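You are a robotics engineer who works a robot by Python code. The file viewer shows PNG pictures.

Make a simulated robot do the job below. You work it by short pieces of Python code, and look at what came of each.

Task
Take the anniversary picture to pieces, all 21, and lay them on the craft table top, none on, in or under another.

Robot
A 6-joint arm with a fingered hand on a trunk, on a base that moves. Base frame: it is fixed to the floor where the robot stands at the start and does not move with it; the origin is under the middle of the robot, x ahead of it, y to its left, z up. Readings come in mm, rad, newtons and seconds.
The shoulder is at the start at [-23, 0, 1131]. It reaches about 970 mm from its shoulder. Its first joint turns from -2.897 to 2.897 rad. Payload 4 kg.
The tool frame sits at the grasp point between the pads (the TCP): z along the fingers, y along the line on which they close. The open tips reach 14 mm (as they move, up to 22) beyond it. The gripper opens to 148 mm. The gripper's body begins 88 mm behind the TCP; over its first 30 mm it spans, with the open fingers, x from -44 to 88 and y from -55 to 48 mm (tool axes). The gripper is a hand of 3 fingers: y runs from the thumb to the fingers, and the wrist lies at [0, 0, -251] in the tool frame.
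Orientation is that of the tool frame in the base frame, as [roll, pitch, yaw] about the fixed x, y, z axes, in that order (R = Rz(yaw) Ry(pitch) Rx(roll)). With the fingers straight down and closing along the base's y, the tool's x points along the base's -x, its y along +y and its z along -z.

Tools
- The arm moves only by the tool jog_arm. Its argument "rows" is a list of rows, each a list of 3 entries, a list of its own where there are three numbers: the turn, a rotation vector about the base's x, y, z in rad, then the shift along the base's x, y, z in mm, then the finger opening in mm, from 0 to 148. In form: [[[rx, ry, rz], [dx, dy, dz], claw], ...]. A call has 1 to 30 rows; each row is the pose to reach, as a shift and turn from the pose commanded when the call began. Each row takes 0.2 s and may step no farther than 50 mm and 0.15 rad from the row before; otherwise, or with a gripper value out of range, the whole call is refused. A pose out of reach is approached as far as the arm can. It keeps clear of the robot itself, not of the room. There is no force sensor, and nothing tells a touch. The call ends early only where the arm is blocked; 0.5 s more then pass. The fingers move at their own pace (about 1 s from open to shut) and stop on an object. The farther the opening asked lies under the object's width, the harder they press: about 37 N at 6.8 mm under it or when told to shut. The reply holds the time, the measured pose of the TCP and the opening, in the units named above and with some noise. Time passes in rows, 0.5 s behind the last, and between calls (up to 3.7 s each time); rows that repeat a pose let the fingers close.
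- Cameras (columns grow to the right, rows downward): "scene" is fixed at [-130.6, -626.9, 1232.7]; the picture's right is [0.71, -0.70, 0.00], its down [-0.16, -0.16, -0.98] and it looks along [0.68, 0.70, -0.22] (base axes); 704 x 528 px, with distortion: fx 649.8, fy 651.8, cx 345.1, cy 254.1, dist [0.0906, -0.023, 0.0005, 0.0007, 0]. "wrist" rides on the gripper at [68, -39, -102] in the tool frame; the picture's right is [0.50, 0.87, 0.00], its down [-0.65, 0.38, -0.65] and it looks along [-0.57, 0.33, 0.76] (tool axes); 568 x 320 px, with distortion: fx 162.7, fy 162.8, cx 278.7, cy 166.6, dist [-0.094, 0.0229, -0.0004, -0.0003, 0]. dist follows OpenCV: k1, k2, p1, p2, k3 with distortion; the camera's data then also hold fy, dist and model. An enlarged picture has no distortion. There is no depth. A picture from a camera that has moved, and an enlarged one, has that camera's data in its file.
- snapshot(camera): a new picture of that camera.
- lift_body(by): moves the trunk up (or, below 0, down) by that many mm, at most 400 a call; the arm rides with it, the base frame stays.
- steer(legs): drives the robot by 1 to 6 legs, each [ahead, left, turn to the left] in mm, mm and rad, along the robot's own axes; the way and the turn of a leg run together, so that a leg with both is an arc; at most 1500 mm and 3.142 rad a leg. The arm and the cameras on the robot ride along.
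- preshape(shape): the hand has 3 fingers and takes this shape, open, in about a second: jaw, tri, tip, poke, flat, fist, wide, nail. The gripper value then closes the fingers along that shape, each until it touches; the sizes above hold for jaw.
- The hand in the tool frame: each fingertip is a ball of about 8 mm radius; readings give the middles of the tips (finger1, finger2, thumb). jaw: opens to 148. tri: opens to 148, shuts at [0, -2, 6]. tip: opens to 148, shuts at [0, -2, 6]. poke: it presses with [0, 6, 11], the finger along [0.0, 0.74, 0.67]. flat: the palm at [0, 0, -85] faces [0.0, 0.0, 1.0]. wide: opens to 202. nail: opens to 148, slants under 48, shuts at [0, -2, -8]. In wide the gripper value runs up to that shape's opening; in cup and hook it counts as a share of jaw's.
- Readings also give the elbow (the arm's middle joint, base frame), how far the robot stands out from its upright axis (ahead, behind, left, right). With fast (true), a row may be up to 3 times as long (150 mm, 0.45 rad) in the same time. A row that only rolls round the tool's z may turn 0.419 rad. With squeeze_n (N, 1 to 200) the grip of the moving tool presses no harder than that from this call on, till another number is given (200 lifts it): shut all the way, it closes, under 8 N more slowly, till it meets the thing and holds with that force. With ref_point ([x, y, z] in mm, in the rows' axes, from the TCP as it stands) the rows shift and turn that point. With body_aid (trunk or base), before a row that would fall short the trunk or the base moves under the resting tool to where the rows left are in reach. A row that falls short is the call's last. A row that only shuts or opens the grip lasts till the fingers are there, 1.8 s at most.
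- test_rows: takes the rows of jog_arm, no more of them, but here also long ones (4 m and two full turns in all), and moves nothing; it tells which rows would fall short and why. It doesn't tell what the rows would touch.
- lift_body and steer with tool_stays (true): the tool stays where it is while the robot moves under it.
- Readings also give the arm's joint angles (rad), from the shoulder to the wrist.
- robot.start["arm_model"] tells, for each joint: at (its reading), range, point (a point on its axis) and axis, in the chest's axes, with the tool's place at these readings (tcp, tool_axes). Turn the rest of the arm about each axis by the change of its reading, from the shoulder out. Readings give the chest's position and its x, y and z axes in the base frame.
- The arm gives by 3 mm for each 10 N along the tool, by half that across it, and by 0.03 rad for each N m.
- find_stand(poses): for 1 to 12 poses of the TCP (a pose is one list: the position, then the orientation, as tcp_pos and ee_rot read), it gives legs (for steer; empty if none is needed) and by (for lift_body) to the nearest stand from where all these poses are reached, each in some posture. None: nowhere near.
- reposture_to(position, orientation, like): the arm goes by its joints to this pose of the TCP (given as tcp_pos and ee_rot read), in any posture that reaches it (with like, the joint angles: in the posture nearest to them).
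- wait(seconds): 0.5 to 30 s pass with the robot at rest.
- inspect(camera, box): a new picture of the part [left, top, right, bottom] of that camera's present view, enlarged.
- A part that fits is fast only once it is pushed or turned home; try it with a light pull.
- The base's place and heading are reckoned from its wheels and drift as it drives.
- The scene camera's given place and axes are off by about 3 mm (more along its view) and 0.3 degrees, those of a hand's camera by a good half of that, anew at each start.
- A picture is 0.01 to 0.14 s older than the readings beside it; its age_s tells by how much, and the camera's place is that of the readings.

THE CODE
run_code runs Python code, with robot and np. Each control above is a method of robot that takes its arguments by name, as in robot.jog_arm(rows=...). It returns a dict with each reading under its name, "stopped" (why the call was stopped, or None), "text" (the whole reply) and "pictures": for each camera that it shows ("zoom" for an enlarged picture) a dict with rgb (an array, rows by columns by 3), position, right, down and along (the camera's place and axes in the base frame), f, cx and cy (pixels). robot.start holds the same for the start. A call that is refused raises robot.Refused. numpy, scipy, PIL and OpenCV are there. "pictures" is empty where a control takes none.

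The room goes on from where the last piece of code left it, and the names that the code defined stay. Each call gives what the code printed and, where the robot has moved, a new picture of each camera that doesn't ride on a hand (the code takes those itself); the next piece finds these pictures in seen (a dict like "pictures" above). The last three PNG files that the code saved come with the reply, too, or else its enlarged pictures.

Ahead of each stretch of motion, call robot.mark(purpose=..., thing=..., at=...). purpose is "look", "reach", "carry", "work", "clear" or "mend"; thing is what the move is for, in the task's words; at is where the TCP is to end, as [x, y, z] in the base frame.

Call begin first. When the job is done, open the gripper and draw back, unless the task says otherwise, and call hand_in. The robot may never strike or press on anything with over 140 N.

Request:
begin()

```text
The code runs in /workdir/runs/start0.
clock: 0.0
tcp_pos: [331.6, -245.9, 1098.4]
ee_rot: [3.141, 0.001, -3.141]
finger_gap: 147.8
shape: jaw
fingertips: [[70.5, 41.2, 5.3], [-70.9, 40.9, 5.8], [0.3, -81.3, 6.1]]
joint angles: [0.651, 0.101, 0.0, 1.895, 0.089, 1.045, -2.264]
elbow: [83.1, -48.5, 1485.8]
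trunk travel left (down, up): [-280.0, 37.0]
robot x, y, heading: [-1.5, 1.2, 0.0]
stands out: [413.0, 274.0, 335.0, 337.0]
chest position: [-51.7, -0.2, 1135.3]
chest axes: [[0.992, 0.0, -0.1265], [0.0, 1.0, 0.0], [0.1265, 0.0, 0.992]]
at 0 s; pictures: scene
```

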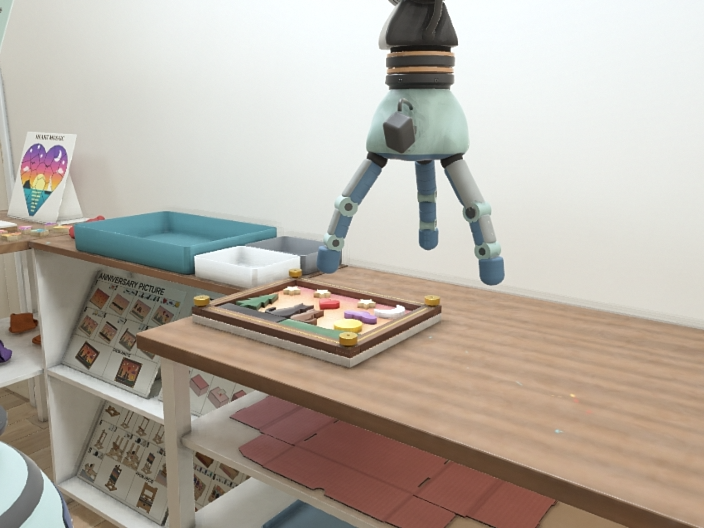

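```python
print(robot.start.keys())
print(robot.start['text'])
print(robot.start.get('arm_model'))
from PIL import Image
def sv(p,name):
    Image.fromarray(p['rgb']).save(name)
r=robot.inspect(camera='scene',box=[180,255,460,380]); sv(r['pictures']['zoom'],'a.png'); print({k:v for k,v in r['pictures']['zoom'].items() if k!='rgb'}, r['pictures']['zoom']['rgb'].shape)
r=robot.inspect(camera='scene',box=[55,260,195,400]); sv(r['pictures']['zoom'],'b.png')
r=robot.snapshot(camera='wrist'); sv(r['pictures']['wrist'],'c.png'); print({k:v for k,v in r['pictures']['wrist'].items() if k!='rgb'})
print(r['text'])
```

```text
dict_keys(['stopped', 'text', 'clock', 'tcp_pos', 'ee_rot', 'finger_gap', 'shape', 'fingertips', 'joint angles', 'elbow', 'trunk travel left (down, up)', 'robot x, y, heading', 'stands out', 'chest position', 'chest axes', 'pictures', 'arm_model'])
clock: 0.0
tcp_pos: [331.6, -245.9, 1098.4]
ee_rot: [3.141, 0.001, -3.141]
finger_gap: 147.8
shape: jaw
fingertips: [[70.5, 41.2, 5.3], [-70.9, 40.9, 5.8], [0.3, -81.3, 6.1]]
joint angles: [0.651, 0.101, 0.0, 1.895, 0.089, 1.045, -2.264]
elbow: [83.1, -48.5, 1485.8]
trunk travel left (down, up): [-280.0, 37.0]
robot x, y, heading: [-1.5, 1.2, 0.0]
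stands out: [413.0, 274.0, 335.0, 337.0]
chest position: [-51.7, -0.2, 1135.3]
chest axes: [[0.992, 0.0, -0.1265], [0.0, 1.0, 0.0], [0.1265, 0.0, 0.992]]
{'at': [0.65171, 0.10123, 0.0, 1.89578, 0.08919, 1.04493, -2.26352], 'range': [[-2.86234, 2.86234], [-1.46608, 2.05949], [0.0, 0.0], [0.03491, 2.56563], [-2.86234, 2.86234], [-2.00713, 2.00713], [-3.00197, 3.00197]], 'point': [[30.0, 0.0, -167.5], [30.0, 0.0, 0.0], [39.0, -6.9, 111.7], [90.1, -45.9, 368.6], [182.7, -116.5, 357.6], [352.9, -246.3, 260.4], [361.7, -246.3, 191.0]], 'axis': [[0.0, 0.0, -1.0], [0.6065, 0.7951, 0.0], [0.0, 0.0, 0.0], [0.6065, 0.7951, 0.0], [0.724, -0.5523, -0.4133], [0.6333, 0.7696, 0.081], [0.1269, 0.0, -0.9919]], 'slides': [False, False, False, False, False, False, False], 'tcp': [384.7, -246.3, 11.8], 'tool_axes': [[-0.9919, -0.0002, -0.1269], [-0.0002, 1.0, -0.0001], [0.1269, 0.0, -0.9919]]}
{'position': array([-130.6, -626.9, 1232.7]), 'right': array([ 0.7133, -0.7008,  0.    ]), 'down': array([-0.1554, -0.1582, -0.9751]), 'along': array([ 0.6834,  0.6956, -0.2218]), 'f': 1640.5, 'cx': 414.6, 'cy': 103.3, 'age_s': 0.118} (525, 704, 3)
{'position': array([ 265. , -284.7, 1200.3]), 'right': array([-0.4997,  0.8661, -0.0011]), 'down': array([0.6546, 0.3786, 0.6543]), 'along': array([ 0.5671,  0.3263, -0.7562]), 'f': 162.7, 'cx': 278.7, 'cy': 166.6, 'fy': 162.8, 'dist': array([-0.094 ,  0.0229, -0.0004, -0.0003,  0.    ]), 'model': 'radial', 'age_s': 0.137}
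taken
at 0 s; pictures: a.png, b.png, c.png
```

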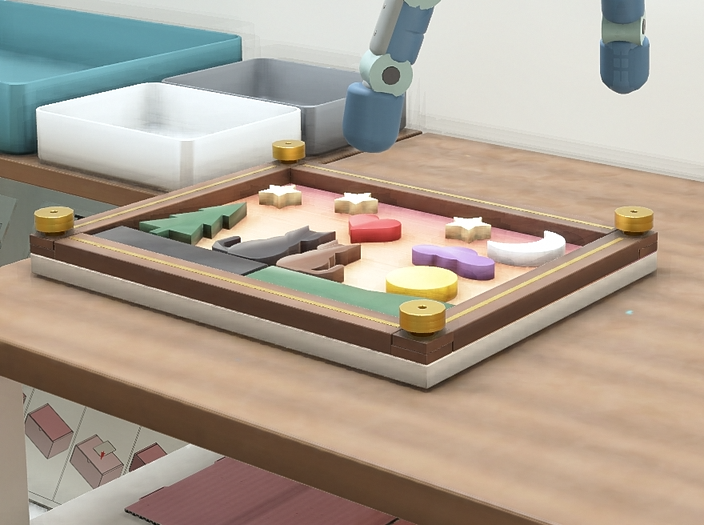

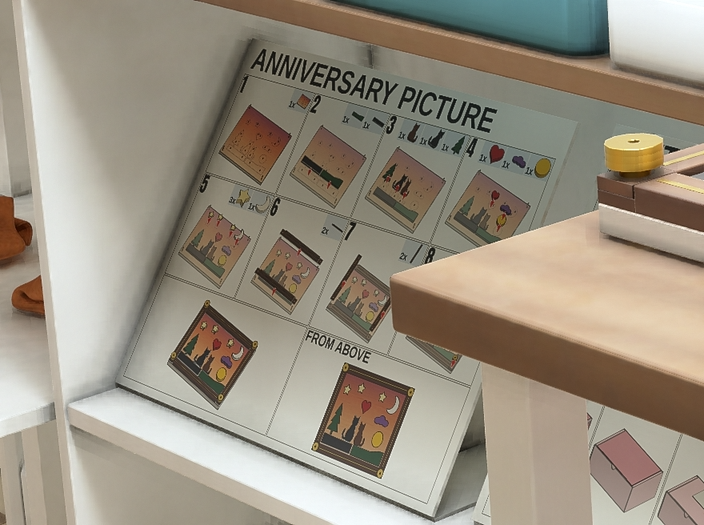

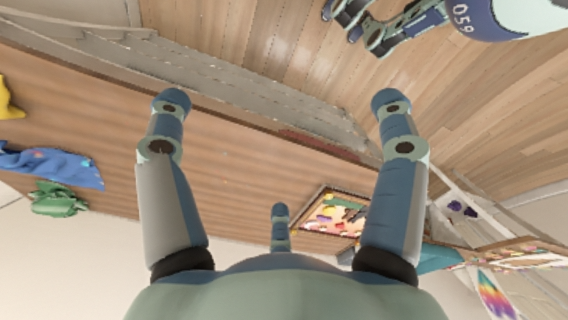

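```python
r=robot.inspect(camera='scene',box=[85,265,175,332]); sv(r['pictures']['zoom'],'a.png')
r=robot.inspect(camera='scene',box=[75,300,165,367]); sv(r['pictures']['zoom'],'b.png')
r=robot.inspect(camera='scene',box=[70,330,160,397]); sv(r['pictures']['zoom'],'c.png')
```

```text
at 0 s; pictures: a.png, b.png, c.png
```

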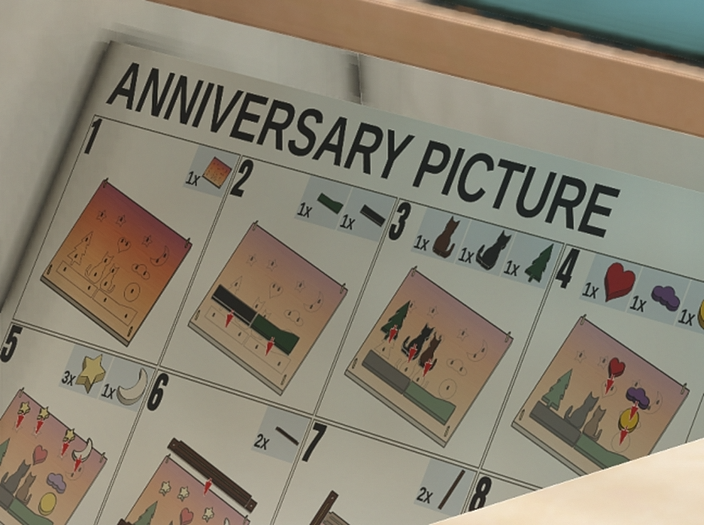

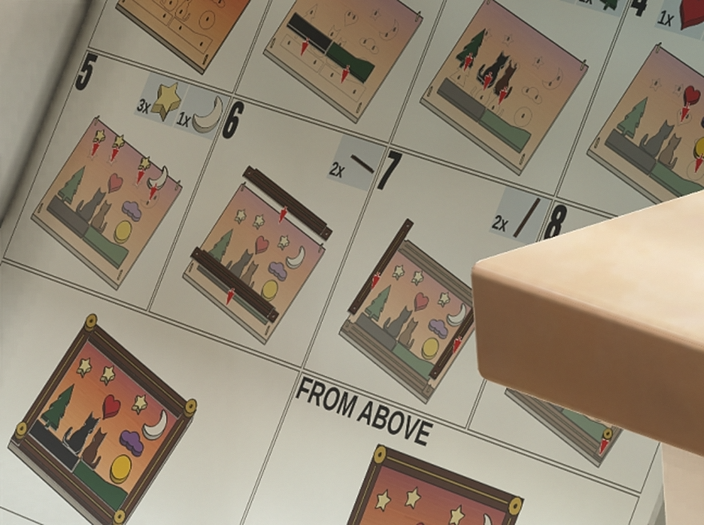

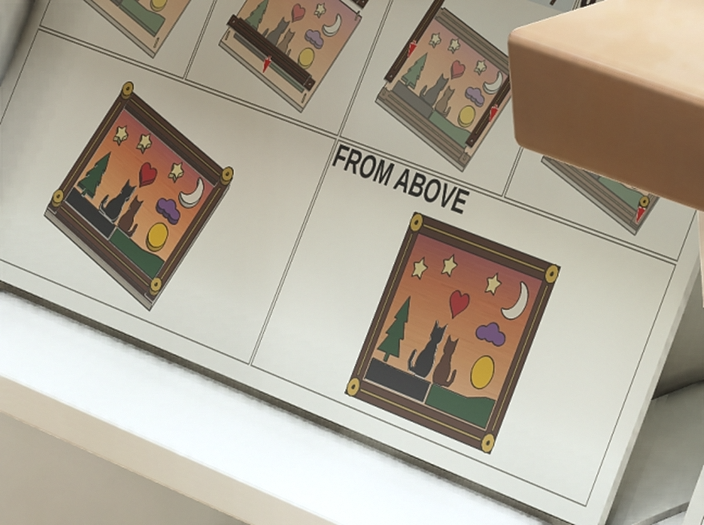

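```python
r=robot.inspect(camera='scene',box=[185,262,302,350]); sv(r['pictures']['zoom'],'a.png')
r=robot.inspect(camera='scene',box=[270,280,387,368]); sv(r['pictures']['zoom'],'b.png')
r=robot.inspect(camera='scene',box=[333,275,450,363]); sv(r['pictures']['zoom'],'c.png')
```

```text
at 0 s; pictures: a.png, b.png, c.png
```

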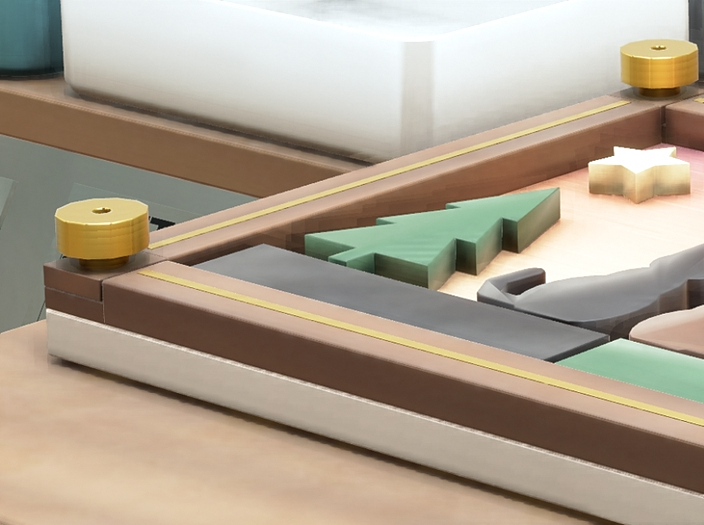

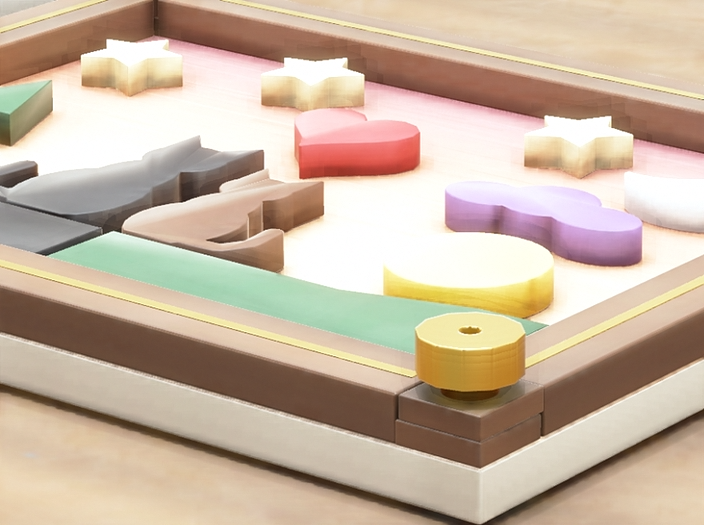

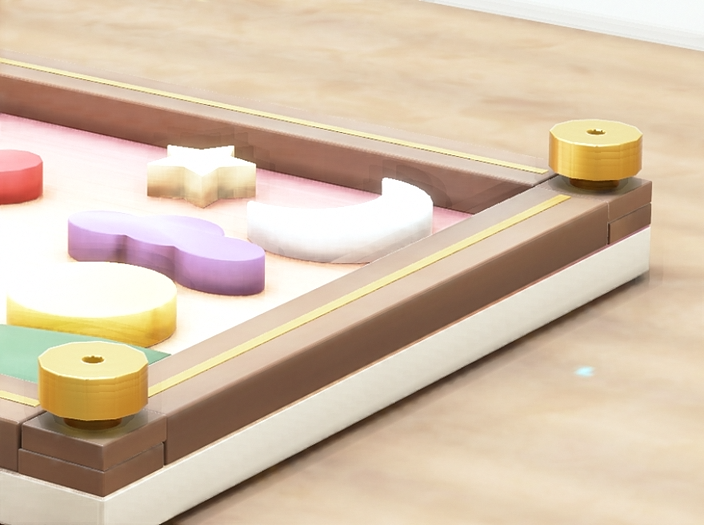

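```python
import cv2
Z={}
def zoom(cam,box,name):
    r=robot.inspect(camera=cam,box=list(box)); p=r['pictures']['zoom']; Z[name]=p; sv(p,name+'.png'); return p
p=zoom('wrist',[280,175,380,245],'w0'); print({k:v for k,v in p.items() if k!='rgb'},p['rgb'].shape)
p=zoom('scene',[180,255,460,380],'s0')
p=zoom('scene',[120,325,165,370],'s1')
```

```text
{'position': array([ 265. , -284.7, 1200.3]), 'right': array([-0.4997,  0.8661, -0.0011]), 'down': array([0.6546, 0.3786, 0.6543]), 'along': array([ 0.5671,  0.3263, -0.7562]), 'f': 697.6, 'cx': 51.4, 'cy': -36.4, 'age_s': 0.137} (319, 568, 3)
at 0 s; pictures: w0.png, s0.png, s1.png
```

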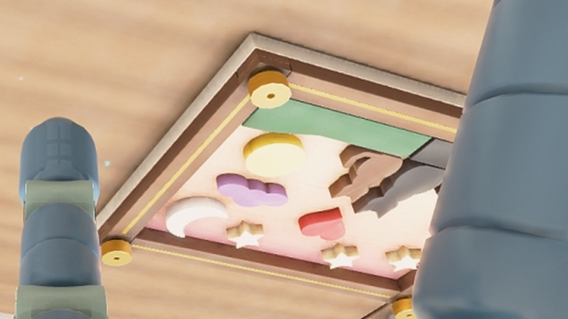

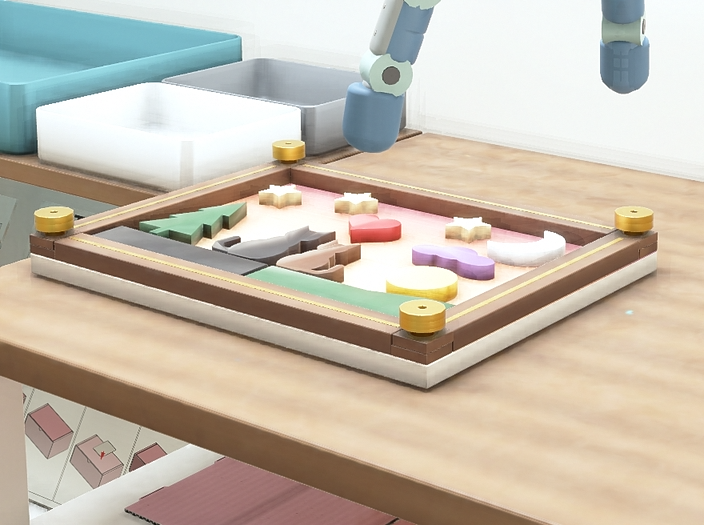

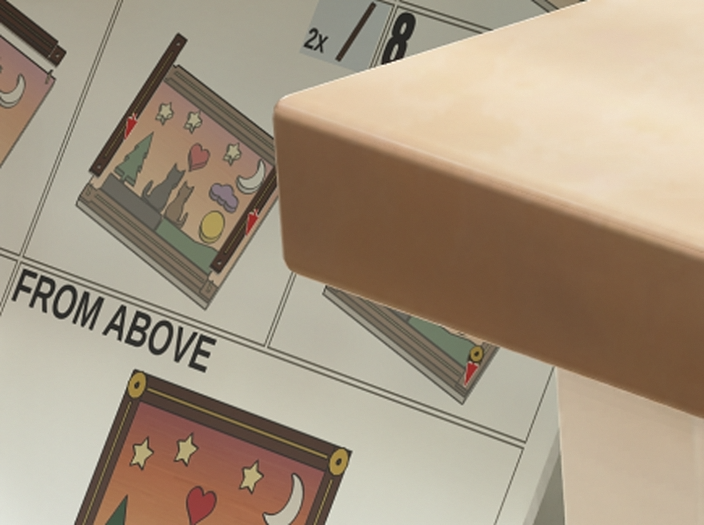

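```python
def ray(p,u,v):
    if p.get('dist') is not None and 'fy' in p:
        K=np.array([[p['f'],0,p['cx']],[0,p['fy'],p['cy']],[0,0,1]])
        x,y=cv2.undistortPoints(np.array([[[u,v]]],float),K,np.array(p['dist']))[0,0]
    else:
        x=(u-p['cx'])/p['f']; y=(v-p['cy'])/p['f']
    d=np.array(p['along'])+x*np.array(p['right'])+y*np.array(p['down'])
    return np.array(p['position'],float),d/np.linalg.norm(d)
def tri(*obs):
    A=np.zeros((3,3));b=np.zeros(3);rs=[ray(*o) for o in obs]
    for o,d in rs:
        M=np.eye(3)-np.outer(d,d);A+=M;b+=M@o
    X=np.linalg.solve(A,b)
    return X.round(1),[round(float(np.linalg.norm(np.cross(X-o,d))),1) for o,d in rs]
def onz(p,u,v,z):
    o,d=ray(p,u,v); return o+d*(z-o[2])/d[2]
def proj(p,X):
    X=np.atleast_2d(X)-np.array(p['position'])
    x=X@p['right']/(X@p['along']); y=X@p['down']/(X@p['along'])
    if p.get('dist') is not None and 'fy' in p:
        k1,k2,p1,p2,k3=p['dist']; r2=x*x+y*y; s=1+k1*r2+k2*r2*r2
        x,y=x*s+2*p1*x*y+p2*(r2+2*x*x), y*s+p1*(r2+2*y*y)+2*p2*x*y
        return np.c_[p['f']*x+p['cx'],p['fy']*y+p['cy']]
    return np.c_[p['f']*x+p['cx'],p['f']*y+p['cy']]
s,w=Z['s0'],Z['w0']
print('capNR',tri((s,422,306),(w,270.5,95.5)))
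print('capFR',tri((s,633.5,211),(w,117,258)))
print('base corner bottom',tri((s,428,388),(w,252,32)))
print('sun',tri((s,421,277),(w,274,160)))
print('heart',tri((s,375,222),(w,322,228)))
print('star',tri((s,467,222),(w,245,238)))
print('star',tri((s,356,197),(w,341,260)))
print('speck',tri((s,629,312),(w,108,163)))
```

```text
capNR (array([520.1,  32.1, 898.9]), [2.2, 2.2])
capFR (array([776.3,  75.6, 893.9]), [3.4, 3.4])
base corner bottom (array([510.5,  18.8, 853.7]), [3.2, 3.2])
sun (array([597.7, 111. , 879.2]), [2.0, 2.0])
heart (array([651.5, 213.3, 884. ]), [2.3, 2.3])
star (array([703.3, 169.8, 881.8]), [2.0, 2.0])
star (array([686.1, 271.3, 884.1]), [2.2, 2.2])
speck (array([711.4,  26.9, 846.5]), [3.4, 3.4])
at 0 s; pictures: none, as the robot has not moved
```

```python
S0=robot.snapshot(camera='scene')['pictures']['scene']; W0=robot.snapshot(camera='wrist')['pictures']['wrist']
for n,(u,v) in dict(NL=(53,211),FL=(289,144),NR=(422,306),FR=(633.5,211)).items(): print(n,onz(s,u,v,897).round(1))
for (u,v) in [(137,334),(400,424),(680,519),(347,266),(703,326)]: print(onz(S0,u,v,851).round(0))
def ortho(p,z,x0,x1,y0,y1,k=1.0):
    # image: up=+x, right=-y
    xs=np.arange(x1,x0,-1/k); ys=np.arange(y1,y0,-1/k)
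    X,Y=np.meshgrid(xs,ys,indexing='ij')
    P=np.c_[X.ravel(),Y.ravel(),np.full(X.size,z)]
    uv=proj(p,P); 
    D=P-p['position']; c=(D@p['along'])/np.linalg.norm(D,axis=1)
    uv[c<0.35]=-10
    uv=uv.reshape(X.shape+(2,)).astype(np.float32)
    return cv2.remap(p['rgb'],uv[...,0],uv[...,1],cv2.INTER_CUBIC)
def grid(im,x1,y1,k,step):
    im=im.copy()
    for x in range(int(x1//step*step),int(x1-im.shape[0]/k),-step):
        r=int(round((x1-x)*k)); cv2.line(im,(0,r),(im.shape[1],r),(0,0,255),1); cv2.putText(im,str(x),(2,r-2),0,0.4,(0,0,0),1)
    for y in range(int(y1//step*step),int(y1-im.shape[1]/k),-step):
        c=int(round((y1-y)*k)); cv2.line(im,(c,0),(c,im.shape[0]),(0,0,255),1); cv2.putText(im,str(y),(c+2,12),0,0.4,(0,0,0),1)
    return im
Image.fromarray(grid(ortho(S0,851,300,1200,-900,600,0.7),1200,600,0.7,100)).save('a.png')
Image.fromarray(grid(ortho(W0,851,300,1200,-900,600,0.7),1200,600,0.7,100)).save('b.png')
Image.fromarray(grid(ortho(s,878,450,820,-10,400,2),820,400,2,50)).save('c.png')
```

```text
NL [475.4 359.3 897. ]
FL [722.2 390.2 897. ]
NR [524.  33. 897.]
FR [771.9  68.1 897. ]
[361. 382. 851.]
[ 435. -147.  851.]
[ 486. -448.  851.]
[957. 473. 851.]
[1096. -273.  851.]
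at 0 s; pictures: a.png, b.png, c.png
```

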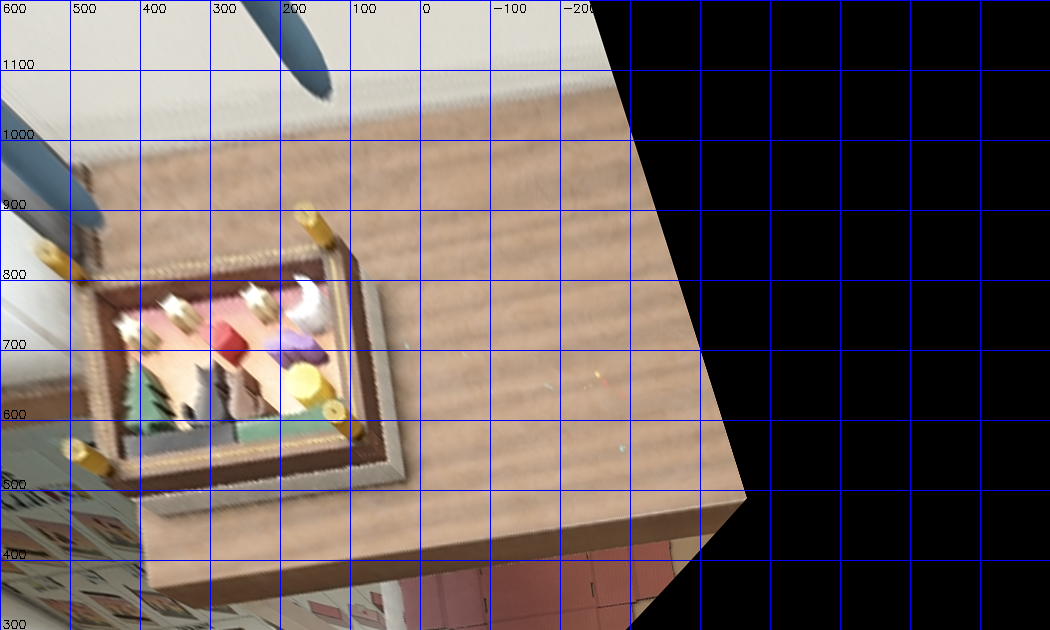

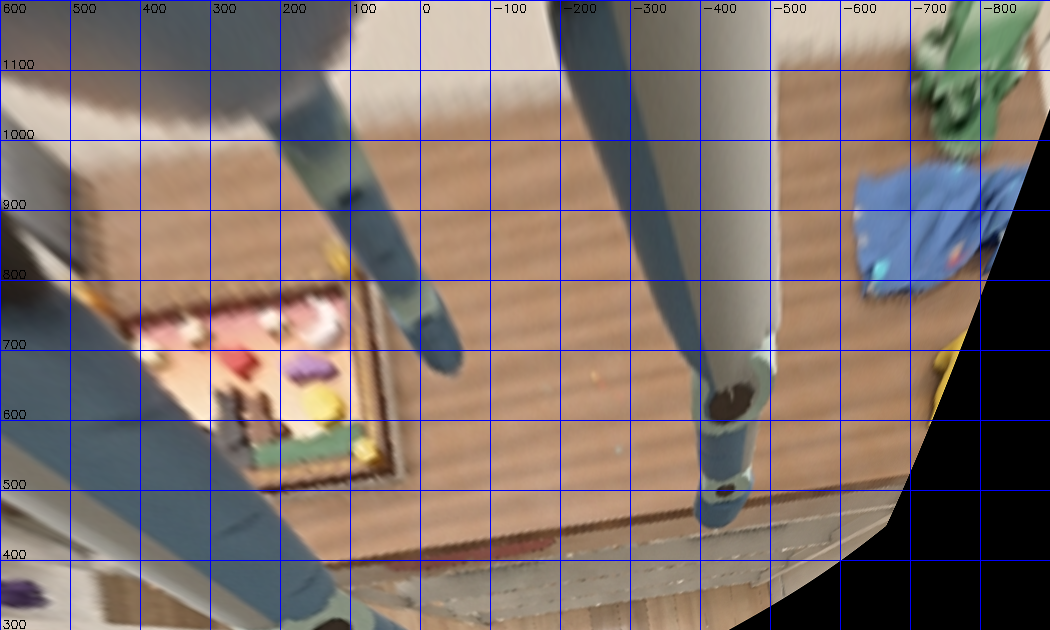

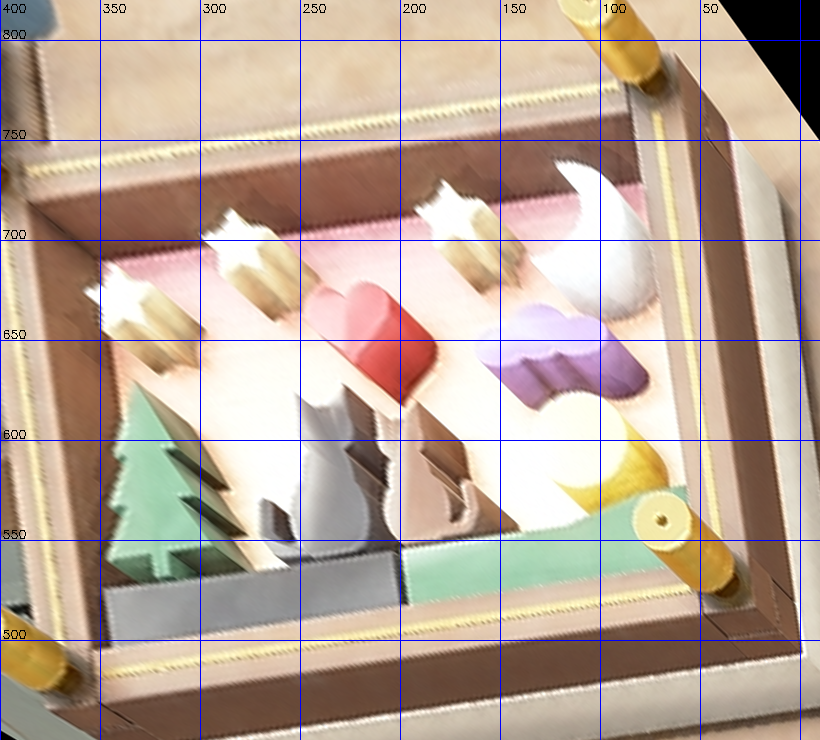

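```python
p=zoom('scene',[440,185,557,295],'f0')
p=zoom('scene',[300,180,460,300],'f1')
TH=np.radians(8.2)
def uv2xy(u,v): return np.array([u*np.cos(TH)-v*np.sin(TH),u*np.sin(TH)+v*np.cos(TH)])
def xy2uv(x,y): return np.array([x*np.cos(TH)+y*np.sin(TH),-x*np.sin(TH)+y*np.cos(TH)])
def pose(x,y,z,yaw): return [float(x),float(y),float(z),np.pi,0,float(yaw)]
P=[pose(722,390,895,2.0),pose(772,68,895,2.0),pose(475,359,895,2.0),pose(524,33,895,2.0)]
print(robot.find_stand(poses=P)['text'])
P2=P+[pose(*uv2xy(700,-350),865,1.5),pose(*uv2xy(480,-400),865,1.5),pose(722,390,950,2.0)]
print(robot.find_stand(poses=P2)['text'])
for q in P:
    print(robot.test_rows(rows=[[[0,0,-1.1],list(np.array(q[:3])-[331.6,-245.9,1098.4]),100]])['text'])
```

```text
legs: [[150.0, 150.0, 0.0]]
by: 0.0
legs: [[150.0, 75.0, 0.0], [0.0, 0.0, 0.524]]
by: 0.0
would fall short: row 1 (row 1: the arm is stretched; short by 146.0 mm and 0.209 rad; no clear posture reaches the last pose from here; it does with the base 200.0 mm ahead and 0.0 to the left; with body_aid the robot looks for a place from which the rows are in reach)
fingertips at the last pose, as now bent (base frame): [[725.0, 471.0, 889.0], [790.0, 345.0, 889.0], [648.0, 352.0, 889.0]]
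would fall short: row 1 (row 1: the arm is stretched; short by 94.0 mm and 0.175 rad; no clear posture reaches the last pose from here; it does with the base 200.0 mm ahead and 0.0 to the left; with body_aid the robot looks for a place from which the rows are in reach)
fingertips at the last pose, as now bent (base frame): [[775.0, 149.0, 889.0], [840.0, 23.0, 889.0], [698.0, 30.0, 889.0]]
every row is in reach
fingertips at the last pose, as now bent (base frame): [[478.0, 440.0, 889.0], [543.0, 314.0, 889.0], [401.0, 321.0, 889.0]]
every row is in reach
fingertips at the last pose, as now bent (base frame): [[527.0, 114.0, 889.0], [592.0, -12.0, 889.0], [450.0, -5.0, 889.0]]
at 0 s; pictures: scene, f0.png, f1.png
```

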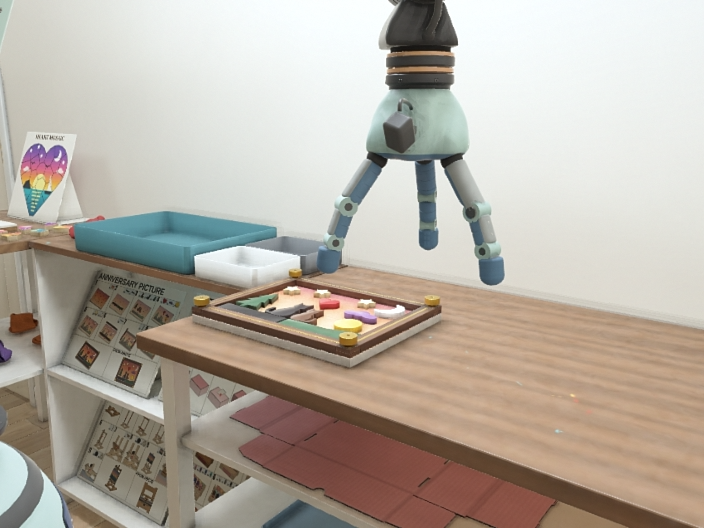

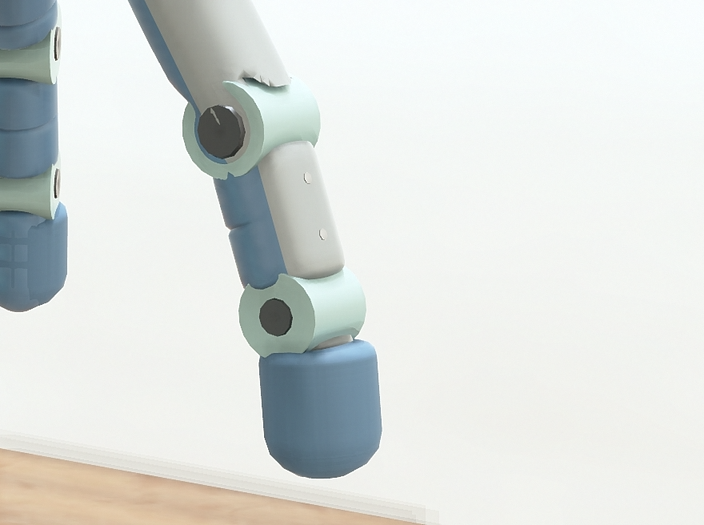

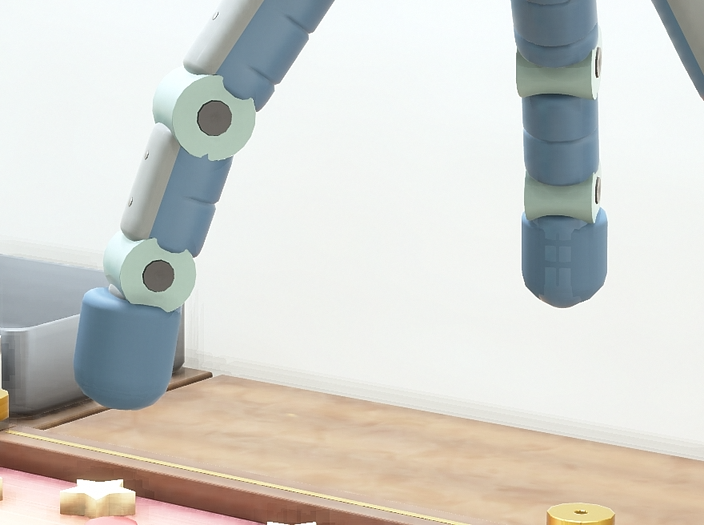

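```python
p=zoom('wrist',[284,0,568,160],'a')
p=zoom('scene',[0,330,264,528],'b')
Image.fromarray(grid(ortho(W0,0,-400,900,-700,900,0.5),900,900,0.5,100)).save('c.png')
```

```text
at 0 s; pictures: a.png, b.png, c.png
```

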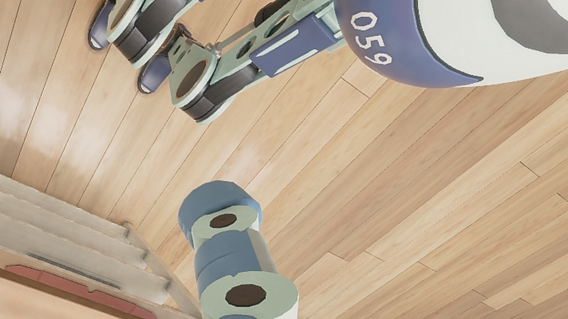

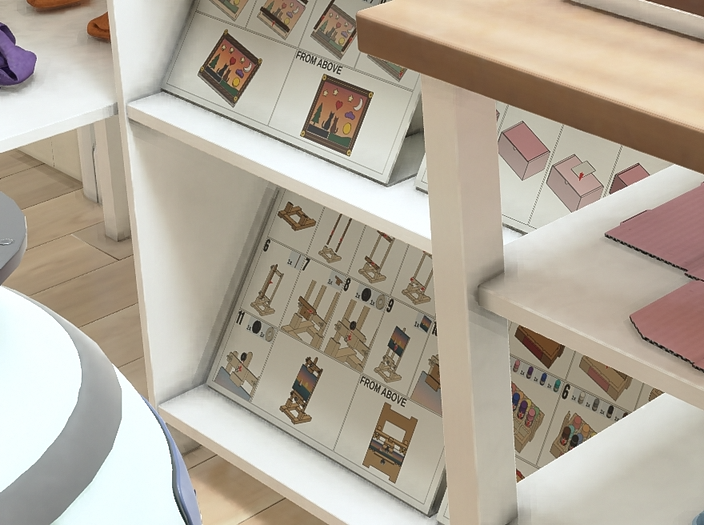

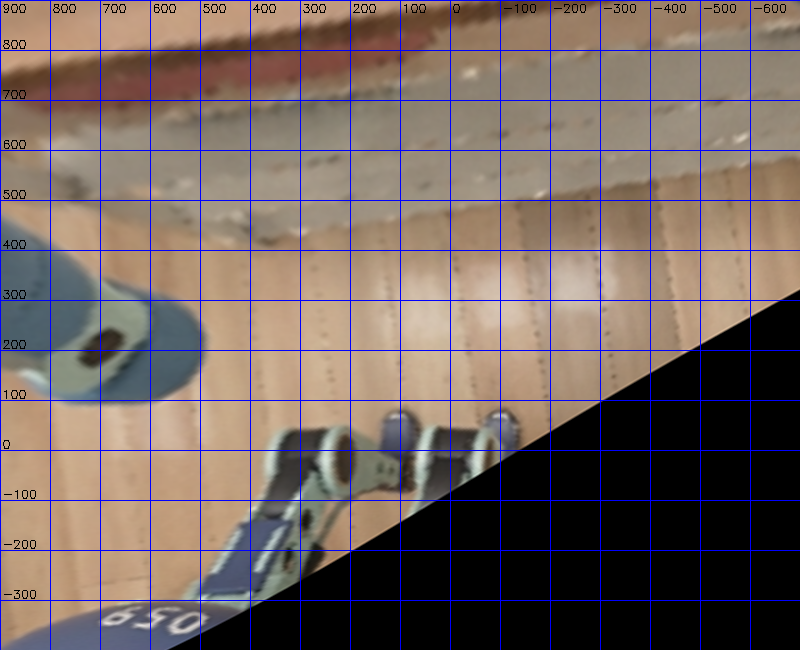

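```python
from scipy.optimize import least_squares
wa,sb=Z['a'],Z['b']
R_=[ray(wa,*q) for q in [(335,0),(340,25),(355,55),(385,77),(420,87),(460,87),(500,82),(568,68)]]+[ray(sb,*q) for q in [(0,287),(40,303),(85,335),(125,380),(150,405),(175,440),(195,490),(203,525)]]
def res(x,mode):
    c=np.array([x[0],0,x[1]]); S=np.array(x[2:5]); out=[]
    for o,d in R_:
        o2=(o-c)/S; d2=d/S; d2/=np.linalg.norm(d2)
        out.append((np.linalg.norm(np.cross(o2,d2))-1)*200)
    if mode&1: out.append((x[0]-x[2]+274)*0.3)
    if mode&2: out.append((x[2]-x[3])*0.3)
    return out
for m in range(4):
    f=least_squares(res,[-70,850,200,200,200],args=(m,)); print(m,f.x.round(0),np.abs(f.fun).max().round(1),'front',f.x[0]+f.x[2])
# reach from several stands
for leg in [(120,60),(150,60),(180,60),(150,100),(180,100)]:
    out=[]
    for q in P2:
        t=robot.test_rows(rows=[[[0,0,-1.1],list(np.array(q[:3])-[331.6+leg[0],-245.9+leg[1],1098.4]),100]])['text']
        out.append('ok' if 'every row' in t else t.split('short by')[1][:9])
    print(leg,out)
```

```text
0 [-6.621555e+06  8.370000e+02  6.621640e+06  3.044200e+04  2.283800e+04] 0.0 front 85.35437184385955
1 [-95. 837. 179. 172. 126.] 2.5 front 83.87851335382084
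2 [-87. 837. 171. 169. 124.] 2.5 front 83.73037959123937
3 [-95. 837. 178. 173. 126.] 2.3 front 83.64628939915029
(120, 60) ['ok', 'ok', 'ok', 'ok', 'ok', 'ok', 'ok']
(150, 60) ['ok', 'ok', 'ok', 'ok', 'ok', 'ok', 'ok']
(180, 60) ['ok', 'ok', 'ok', 'ok', 'ok', 'ok', 'ok']
(150, 100) ['ok', 'ok', 'ok', 'ok', 'ok', 'ok', 'ok']
(180, 100) ['ok', 'ok', 'ok', 'ok', 'ok', 'ok', 'ok']
at 0 s; pictures: scene
```

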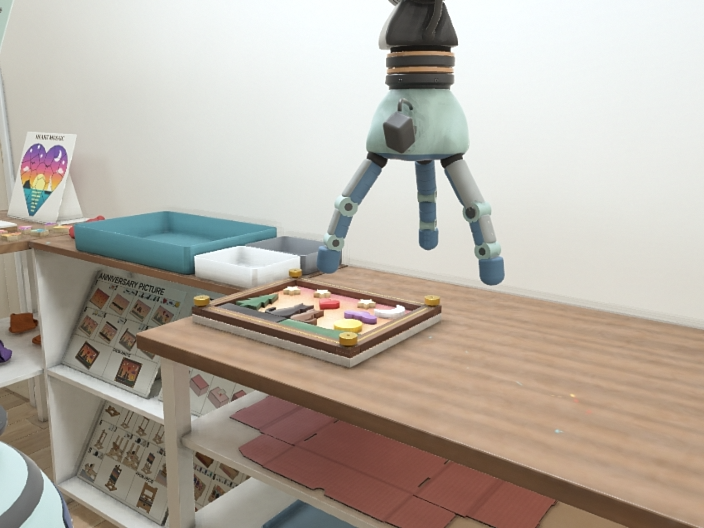

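```python
robot.mark(purpose='reach',thing='anniversary picture',at=[535,-160,1098])
r=robot.steer(legs=[[175,20,0.143]]); print(r['text'])
W1=robot.snapshot(camera='wrist')['pictures']['wrist']; sv(W1,'a.png')
```

```text
clock: 1.9
tcp_pos: [539.6, -162.6, 1099.1]
ee_rot: [3.141, 0.001, -2.999]
finger_gap: 147.8
shape: jaw
fingertips: [[70.5, 41.2, 5.3], [-70.9, 40.9, 5.8], [0.3, -81.3, 6.1]]
joint angles: [0.651, 0.101, 0.0, 1.895, 0.089, 1.045, -2.264]
elbow: [266.1, -3.0, 1490.6]
trunk travel left (down, up): [-280.0, 37.0]
robot x, y, heading: [178.1, 32.6, 0.141]
stands out: [414.0, 274.0, 335.0, 337.0]
chest position: [124.5, 27.1, 1135.2]
chest axes: [[0.9817, 0.1417, -0.127], [-0.1429, 0.9897, -0.0001], [0.1257, 0.0182, 0.9919]]
at 2 s; pictures: scene, a.png
```

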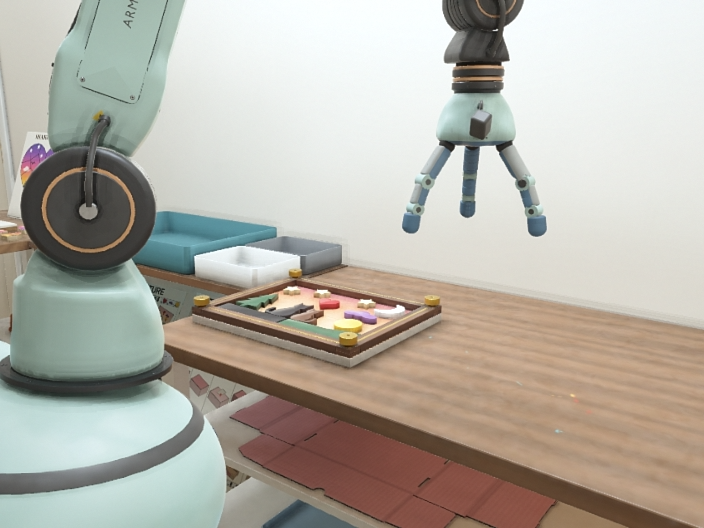

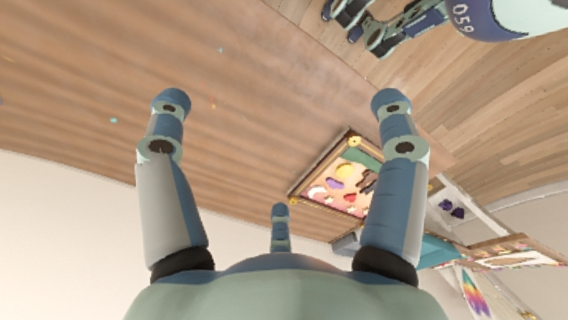

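```python
from scipy.spatial.transform import Rotation as Rot
w1=zoom('wrist',[275,115,395,235],'w1')
class St: pass
C=St(); C.p=np.array(r['tcp_pos'],float); C.yaw=r['ee_rot'][2]+2*np.pi; C.g=148.; C.last=r; C.log=[]
def path_rows(wps,vmax=45,wmax=0.14,ease=True):
    """wps: list of (x,y,z,yaw,gap); corner-rounded path resampled to rows"""
    P=np.array([[*C.p,C.yaw,C.g]]+[list(w) for w in wps],float)
    # round corners (Chaikin, limited cut)
    for it in range(3):
        Q=[P[0]]
        for i in range(1,len(P)-1):
            a,b,c=P[i-1],P[i],P[i+1]
            la=np.linalg.norm((b-a)[:3])+1e-6; lc=np.linalg.norm((c-b)[:3])+1e-6
            cut=30/(2**it)
            Q+= [b+(a-b)*min(.3,cut/la), b+(c-b)*min(.3,cut/lc)]
        Q.append(P[-1]); P=np.array(Q)
    d=np.maximum(np.linalg.norm(np.diff(P[:,:3],axis=0),axis=1)/vmax,np.abs(np.diff(P[:,3]))/wmax)+1e-6
    S=np.r_[0,np.cumsum(d)]; L=S[-1]
    n=max(1,int(np.ceil(L+(1.2 if ease and L>0.5 else 0))))
    wts=np.ones(n)
    if ease and n>=3: wts[0]=0.5; wts[-1]=0.35
    while L*wts.max()/wts.sum()>1.0:
        wts=np.insert(wts,1,1.0)
    t=np.cumsum(wts)/wts.sum()*L
    return np.array([[np.interp(x,S,P[:,k]) for k in range(5)] for x in t])
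def run(A,verbose=True,**kw):
    A=np.array(A,float); 
    for i in range(0,len(A),30):
        B=A[i:i+30]
        rows=[[[0,0,float(a[3]-C.yaw)],[float(x) for x in a[:3]-C.p],float(np.clip(a[4],0,148))] for a in B]
        r=robot.jog_arm(rows=rows,**kw)
        C.p=B[-1,:3].copy(); C.yaw=B[-1,3]; C.g=B[-1,4]; C.last=r
        C.log.append((C.p.copy(),C.yaw,C.g,r['tcp_pos'],r['ee_rot'],r['finger_gap'],r['fingertips'],r['shape']))
        if r['stopped']: print('STOPPED',r['stopped'],r['text']); raise RuntimeError('stopped')
    if verbose: rep()
    return r
def rep():
    r=C.last; e=r['ee_rot']
    print('t',r['clock'],'cmd',C.p.round(1),'err',(np.array(r['tcp_pos'])-C.p).round(1),'rot err',np.round([(e[0])%(2*np.pi)-np.pi,e[1],(e[2]-C.yaw+np.pi)%(2*np.pi)-np.pi],3),'gap',C.g,r['finger_gap'],'tips',r['fingertips'],'q7',r['joint angles'][6])
def go(*wps,**kw):
    o={k:kw.pop(k) for k in ['vmax','wmax','ease'] if k in kw}
    return run(path_rows(wps,**o),**kw)
def snap(name):
    p=robot.snapshot(camera='wrist')['pictures']['wrist']; Z[name]=p; sv(p,name+'.png'); return p
d2r=np.pi/180
robot.mark(purpose='reach',thing='near right cap',at=[522,33,897])
go((522,33,975,C.yaw-15*d2r,46))
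print(C.last['text'])
snap('a'); zoom('wrist',[200,60,400,220],'w2')
```

```text
t 3.7 cmd [522.  33. 975.] err [-1.2 -0.6 -0.7] rot err [-0.001  0.     0.004] gap 46.0 59.2 tips [[30.1, 17.5, 6.1], [-30.1, 17.1, 5.9], [0.0, -40.4, 5.6]] q7 -1.478
clock: 3.7
tcp_pos: [520.8, 32.4, 974.3]
ee_rot: [3.141, 0.0, 3.026]
finger_gap: 59.2
shape: jaw
fingertips: [[30.1, 17.5, 6.1], [-30.1, 17.1, 5.9], [0.0, -40.4, 5.6]]
joint angles: [0.145, 0.138, 0.0, 2.253, 0.031, 0.625, -1.478]
elbow: [291.6, 36.0, 1484.1]
joints allow a turn about the tool's z of: [4.363, -1.396]
trunk travel left (down, up): [-280.0, 37.0]
robot x, y, heading: [178.6, 32.7, 0.141]
stands out: [412.0, 274.0, 334.0, 260.0]
chest position: [124.4, 27.0, 1135.1]
chest axes: [[0.9818, 0.1419, -0.1265], [-0.143, 0.9897, 0.0], [0.1252, 0.0181, 0.992]]
at 4 s; pictures: scene, w1.png, a.png, w2.png
```

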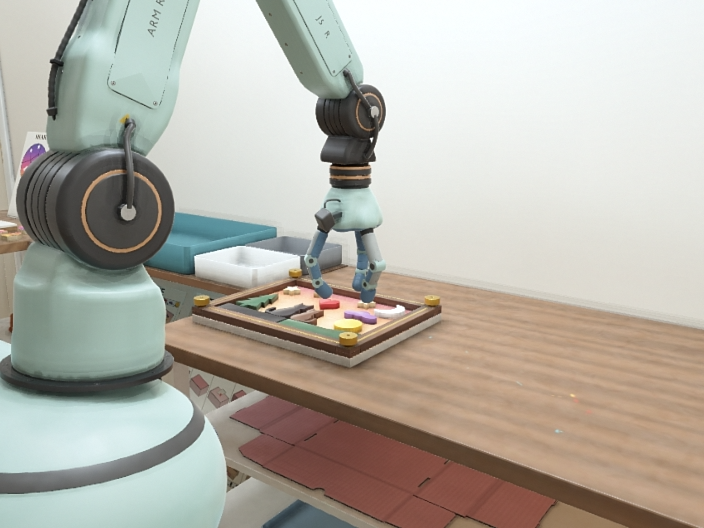

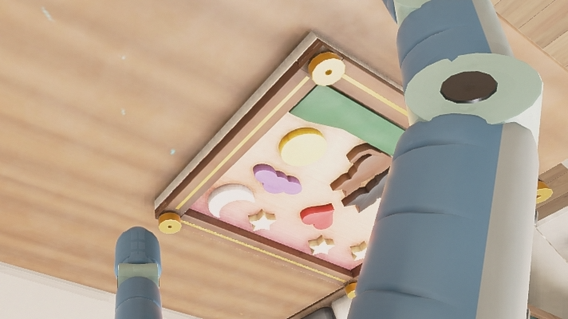

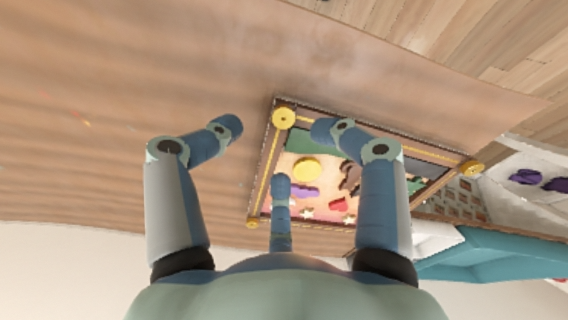

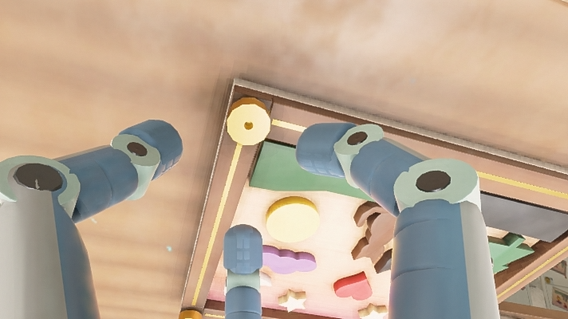

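```python
q=robot.snapshot(camera='wrist'); print(q.keys())
zoom('scene',[285,235,402,352],'f0')
zoom('wrist',[235,85,335,145],'w3')
zoom('wrist',[230,130,400,240],'w4')
print({k:v for k,v in Z['w3'].items() if k!='rgb'})
```

```text
dict_keys(['stopped', 'text', 'taken', 'pictures'])
{'position': array([4.5090e+02, 9.0000e-01, 1.0757e+03]), 'right': array([-3.953e-01,  9.185e-01,  9.000e-04]), 'down': array([0.6952, 0.2986, 0.6539]), 'along': array([ 0.6004,  0.2591, -0.7565]), 'f': 827.7, 'cx': 250.2, 'cy': 428.8, 'age_s': 0.131}
at 4 s; pictures: f0.png, w3.png, w4.png
```

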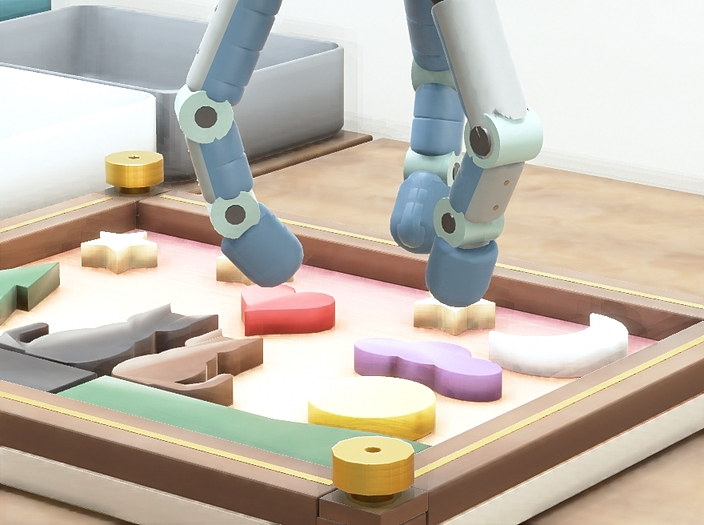

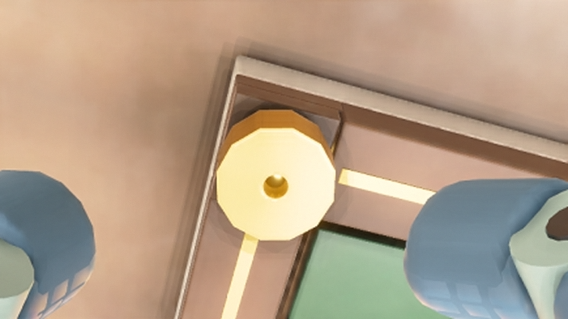

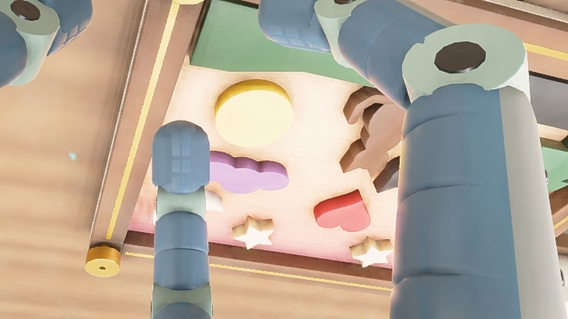

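```python
def Rtool(r): return Rot.from_euler('xyz',r['ee_rot']).as_matrix()
def tipsW(r): return np.array(r['tcp_pos'])+np.array(r['fingertips'])@Rtool(r).T
print(proj(Z['w2'],tipsW(C.last)).round(1))
print('cap',tri((Z['w3'],276,185),(Z['w1'],327.5,71.5)))
print('capFR',tri((Z['w4'],102,268),(Z['w1'],169.5,226.5)))
print('corner',tri((Z['w3'],238,55),(Z['w1'],312,31)))
print('speck',tri((Z['w4'],73,156),(Z['w1'],173,152)))
print('sun',tri((Z['w4'],254,119),(Z['w1'],302,149)))
print('star',tri((Z['w4'],254,235),(Z['w1'],262,223)))
print('cap w/ scene',tri((Z['w3'],276,185),(Z['f0'],373,450)))
for z in (895,897,899):
    a=onz(Z['w3'],217,180,z);b=onz(Z['w3'],336,186,z); print(z,onz(Z['w3'],276,185,z).round(1),np.linalg.norm(a-b))
```

```text
[[318.  150. ]
 [241.2 241.4]
 [152.7 144.3]]
cap (array([522.2,  38.2, 897. ]), [0.8, 0.8])
capFR (array([770.4,  76. , 896.6]), [0.2, 0.2])
corner (array([511.5,  23.9, 855.1]), [0.7, 0.7])
speck (array([704.9,  27.6, 851.1]), [0.2, 0.2])
sun (array([599.5, 117.1, 876.6]), [0.7, 0.7])
star (array([708.9, 180.4, 878. ]), [0.7, 0.7])
cap w/ scene (array([526. ,  37.8, 894. ]), [2.1, 2.1])
895 [523.9  38.9 895. ] 27.39678002457511
897 [523.1  38.5 897. ] 27.093550583240592
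899 [522.3  38.1 899. ] 26.79032114190601
at 4 s; pictures: none, as the robot has not moved
```

```python
C.p=C.p+np.array([-1.0,-0.5,-0.6])
robot.mark(purpose='reach',thing='near right cap',at=[522.5,38.3,899])
go((522.5,38.3,935,C.yaw,42),(522.5,38.3,899,C.yaw,42),vmax=30)
zoom('wrist',[215,95,345,215],'w5'); zoom('scene',[290,285,407,373],'f1')
```

```text
t 5.1 cmd [522.5  38.3 899. ] err [ 0.7 -0.7  0. ] rot err [-0.004 -0.003  0.004] gap 42.0 42.6 tips [[24.7, 15.3, 6.1], [-24.6, 15.0, 5.6], [-0.7, -28.5, 5.4]] q7 -1.478
at 5 s; pictures: scene, w5.png, f1.png
```

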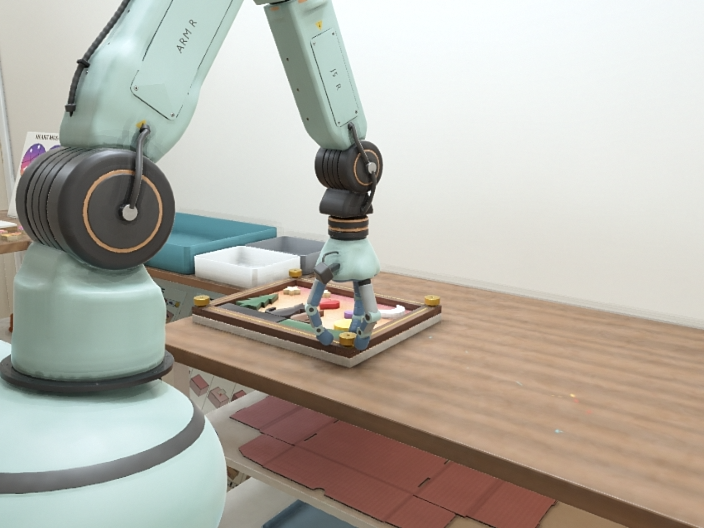

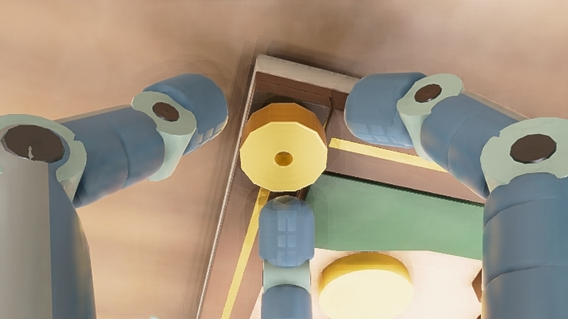

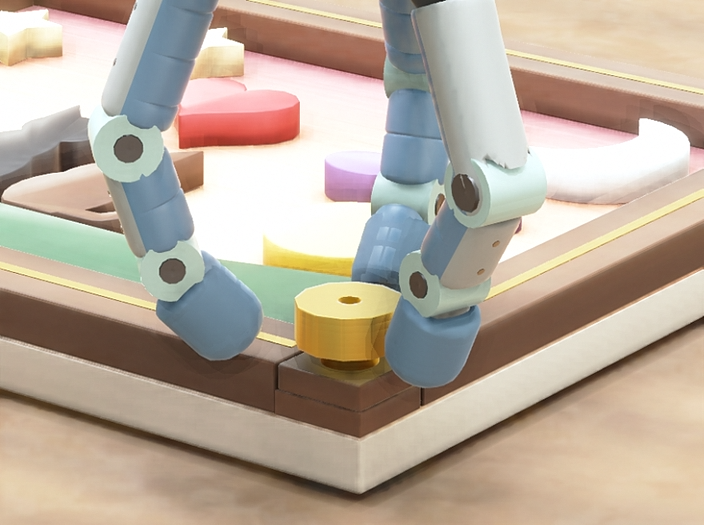

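```python
print('cap',tri((Z['w3'],276,185),(Z['w1'],327.5,71.5),(Z['w5'],284,158.5)),onz(Z['w5'],284,158.5,897))
print('corner',tri((Z['w3'],238,55),(Z['w1'],312,31),(Z['w5'],257,54)))
print(proj(Z['w5'],tipsW(C.last)).round(1))
robot.mark(purpose='reach',thing='near right cap',at=[522.5,38.3,899])
run([[*C.p,C.yaw,0]],squeeze_n=25)
zoom('wrist',[215,95,345,215],'w6')
robot.mark(purpose='work',thing='near right cap',at=[522.5,38.3,906])
run([[*(C.p+[0,0,k]),C.yaw,0] for k in (1.5,3,5,7)])
zoom('wrist',[215,95,345,215],'w7'); zoom('scene',[290,285,407,373],'f2')
```

```text
cap (array([522.5,  39.1, 896.4]), [0.9, 1.2, 1.2]) [522.61958156  40.24642667 897.        ]
corner (array([511.8,  24.6, 854.4]), [0.7, 1.0, 0.9])
[[361.9 111.2]
 [278.2 215.8]
 [190.  112.9]]
t 7.1 cmd [522.5  38.3 899. ] err [-0.9  0.  -0.5] rot err [-0.002 -0.001  0.004] gap 0.0 24.2 tips [[15.1, 9.9, 5.6], [-15.0, 10.6, 5.2], [0.2, -18.0, 4.3]] q7 -1.478
t 8.2 cmd [522.5  38.3 906. ] err [ 0.5  1.4 -2.6] rot err [-0.002 -0.003  0.003] gap 0.0 24.3 tips [[14.6, 9.7, 4.8], [-15.0, 10.6, 5.2], [-0.8, -18.5, 4.6]] q7 -1.475
at 8 s; pictures: scene, w6.png, w7.png, f2.png
```

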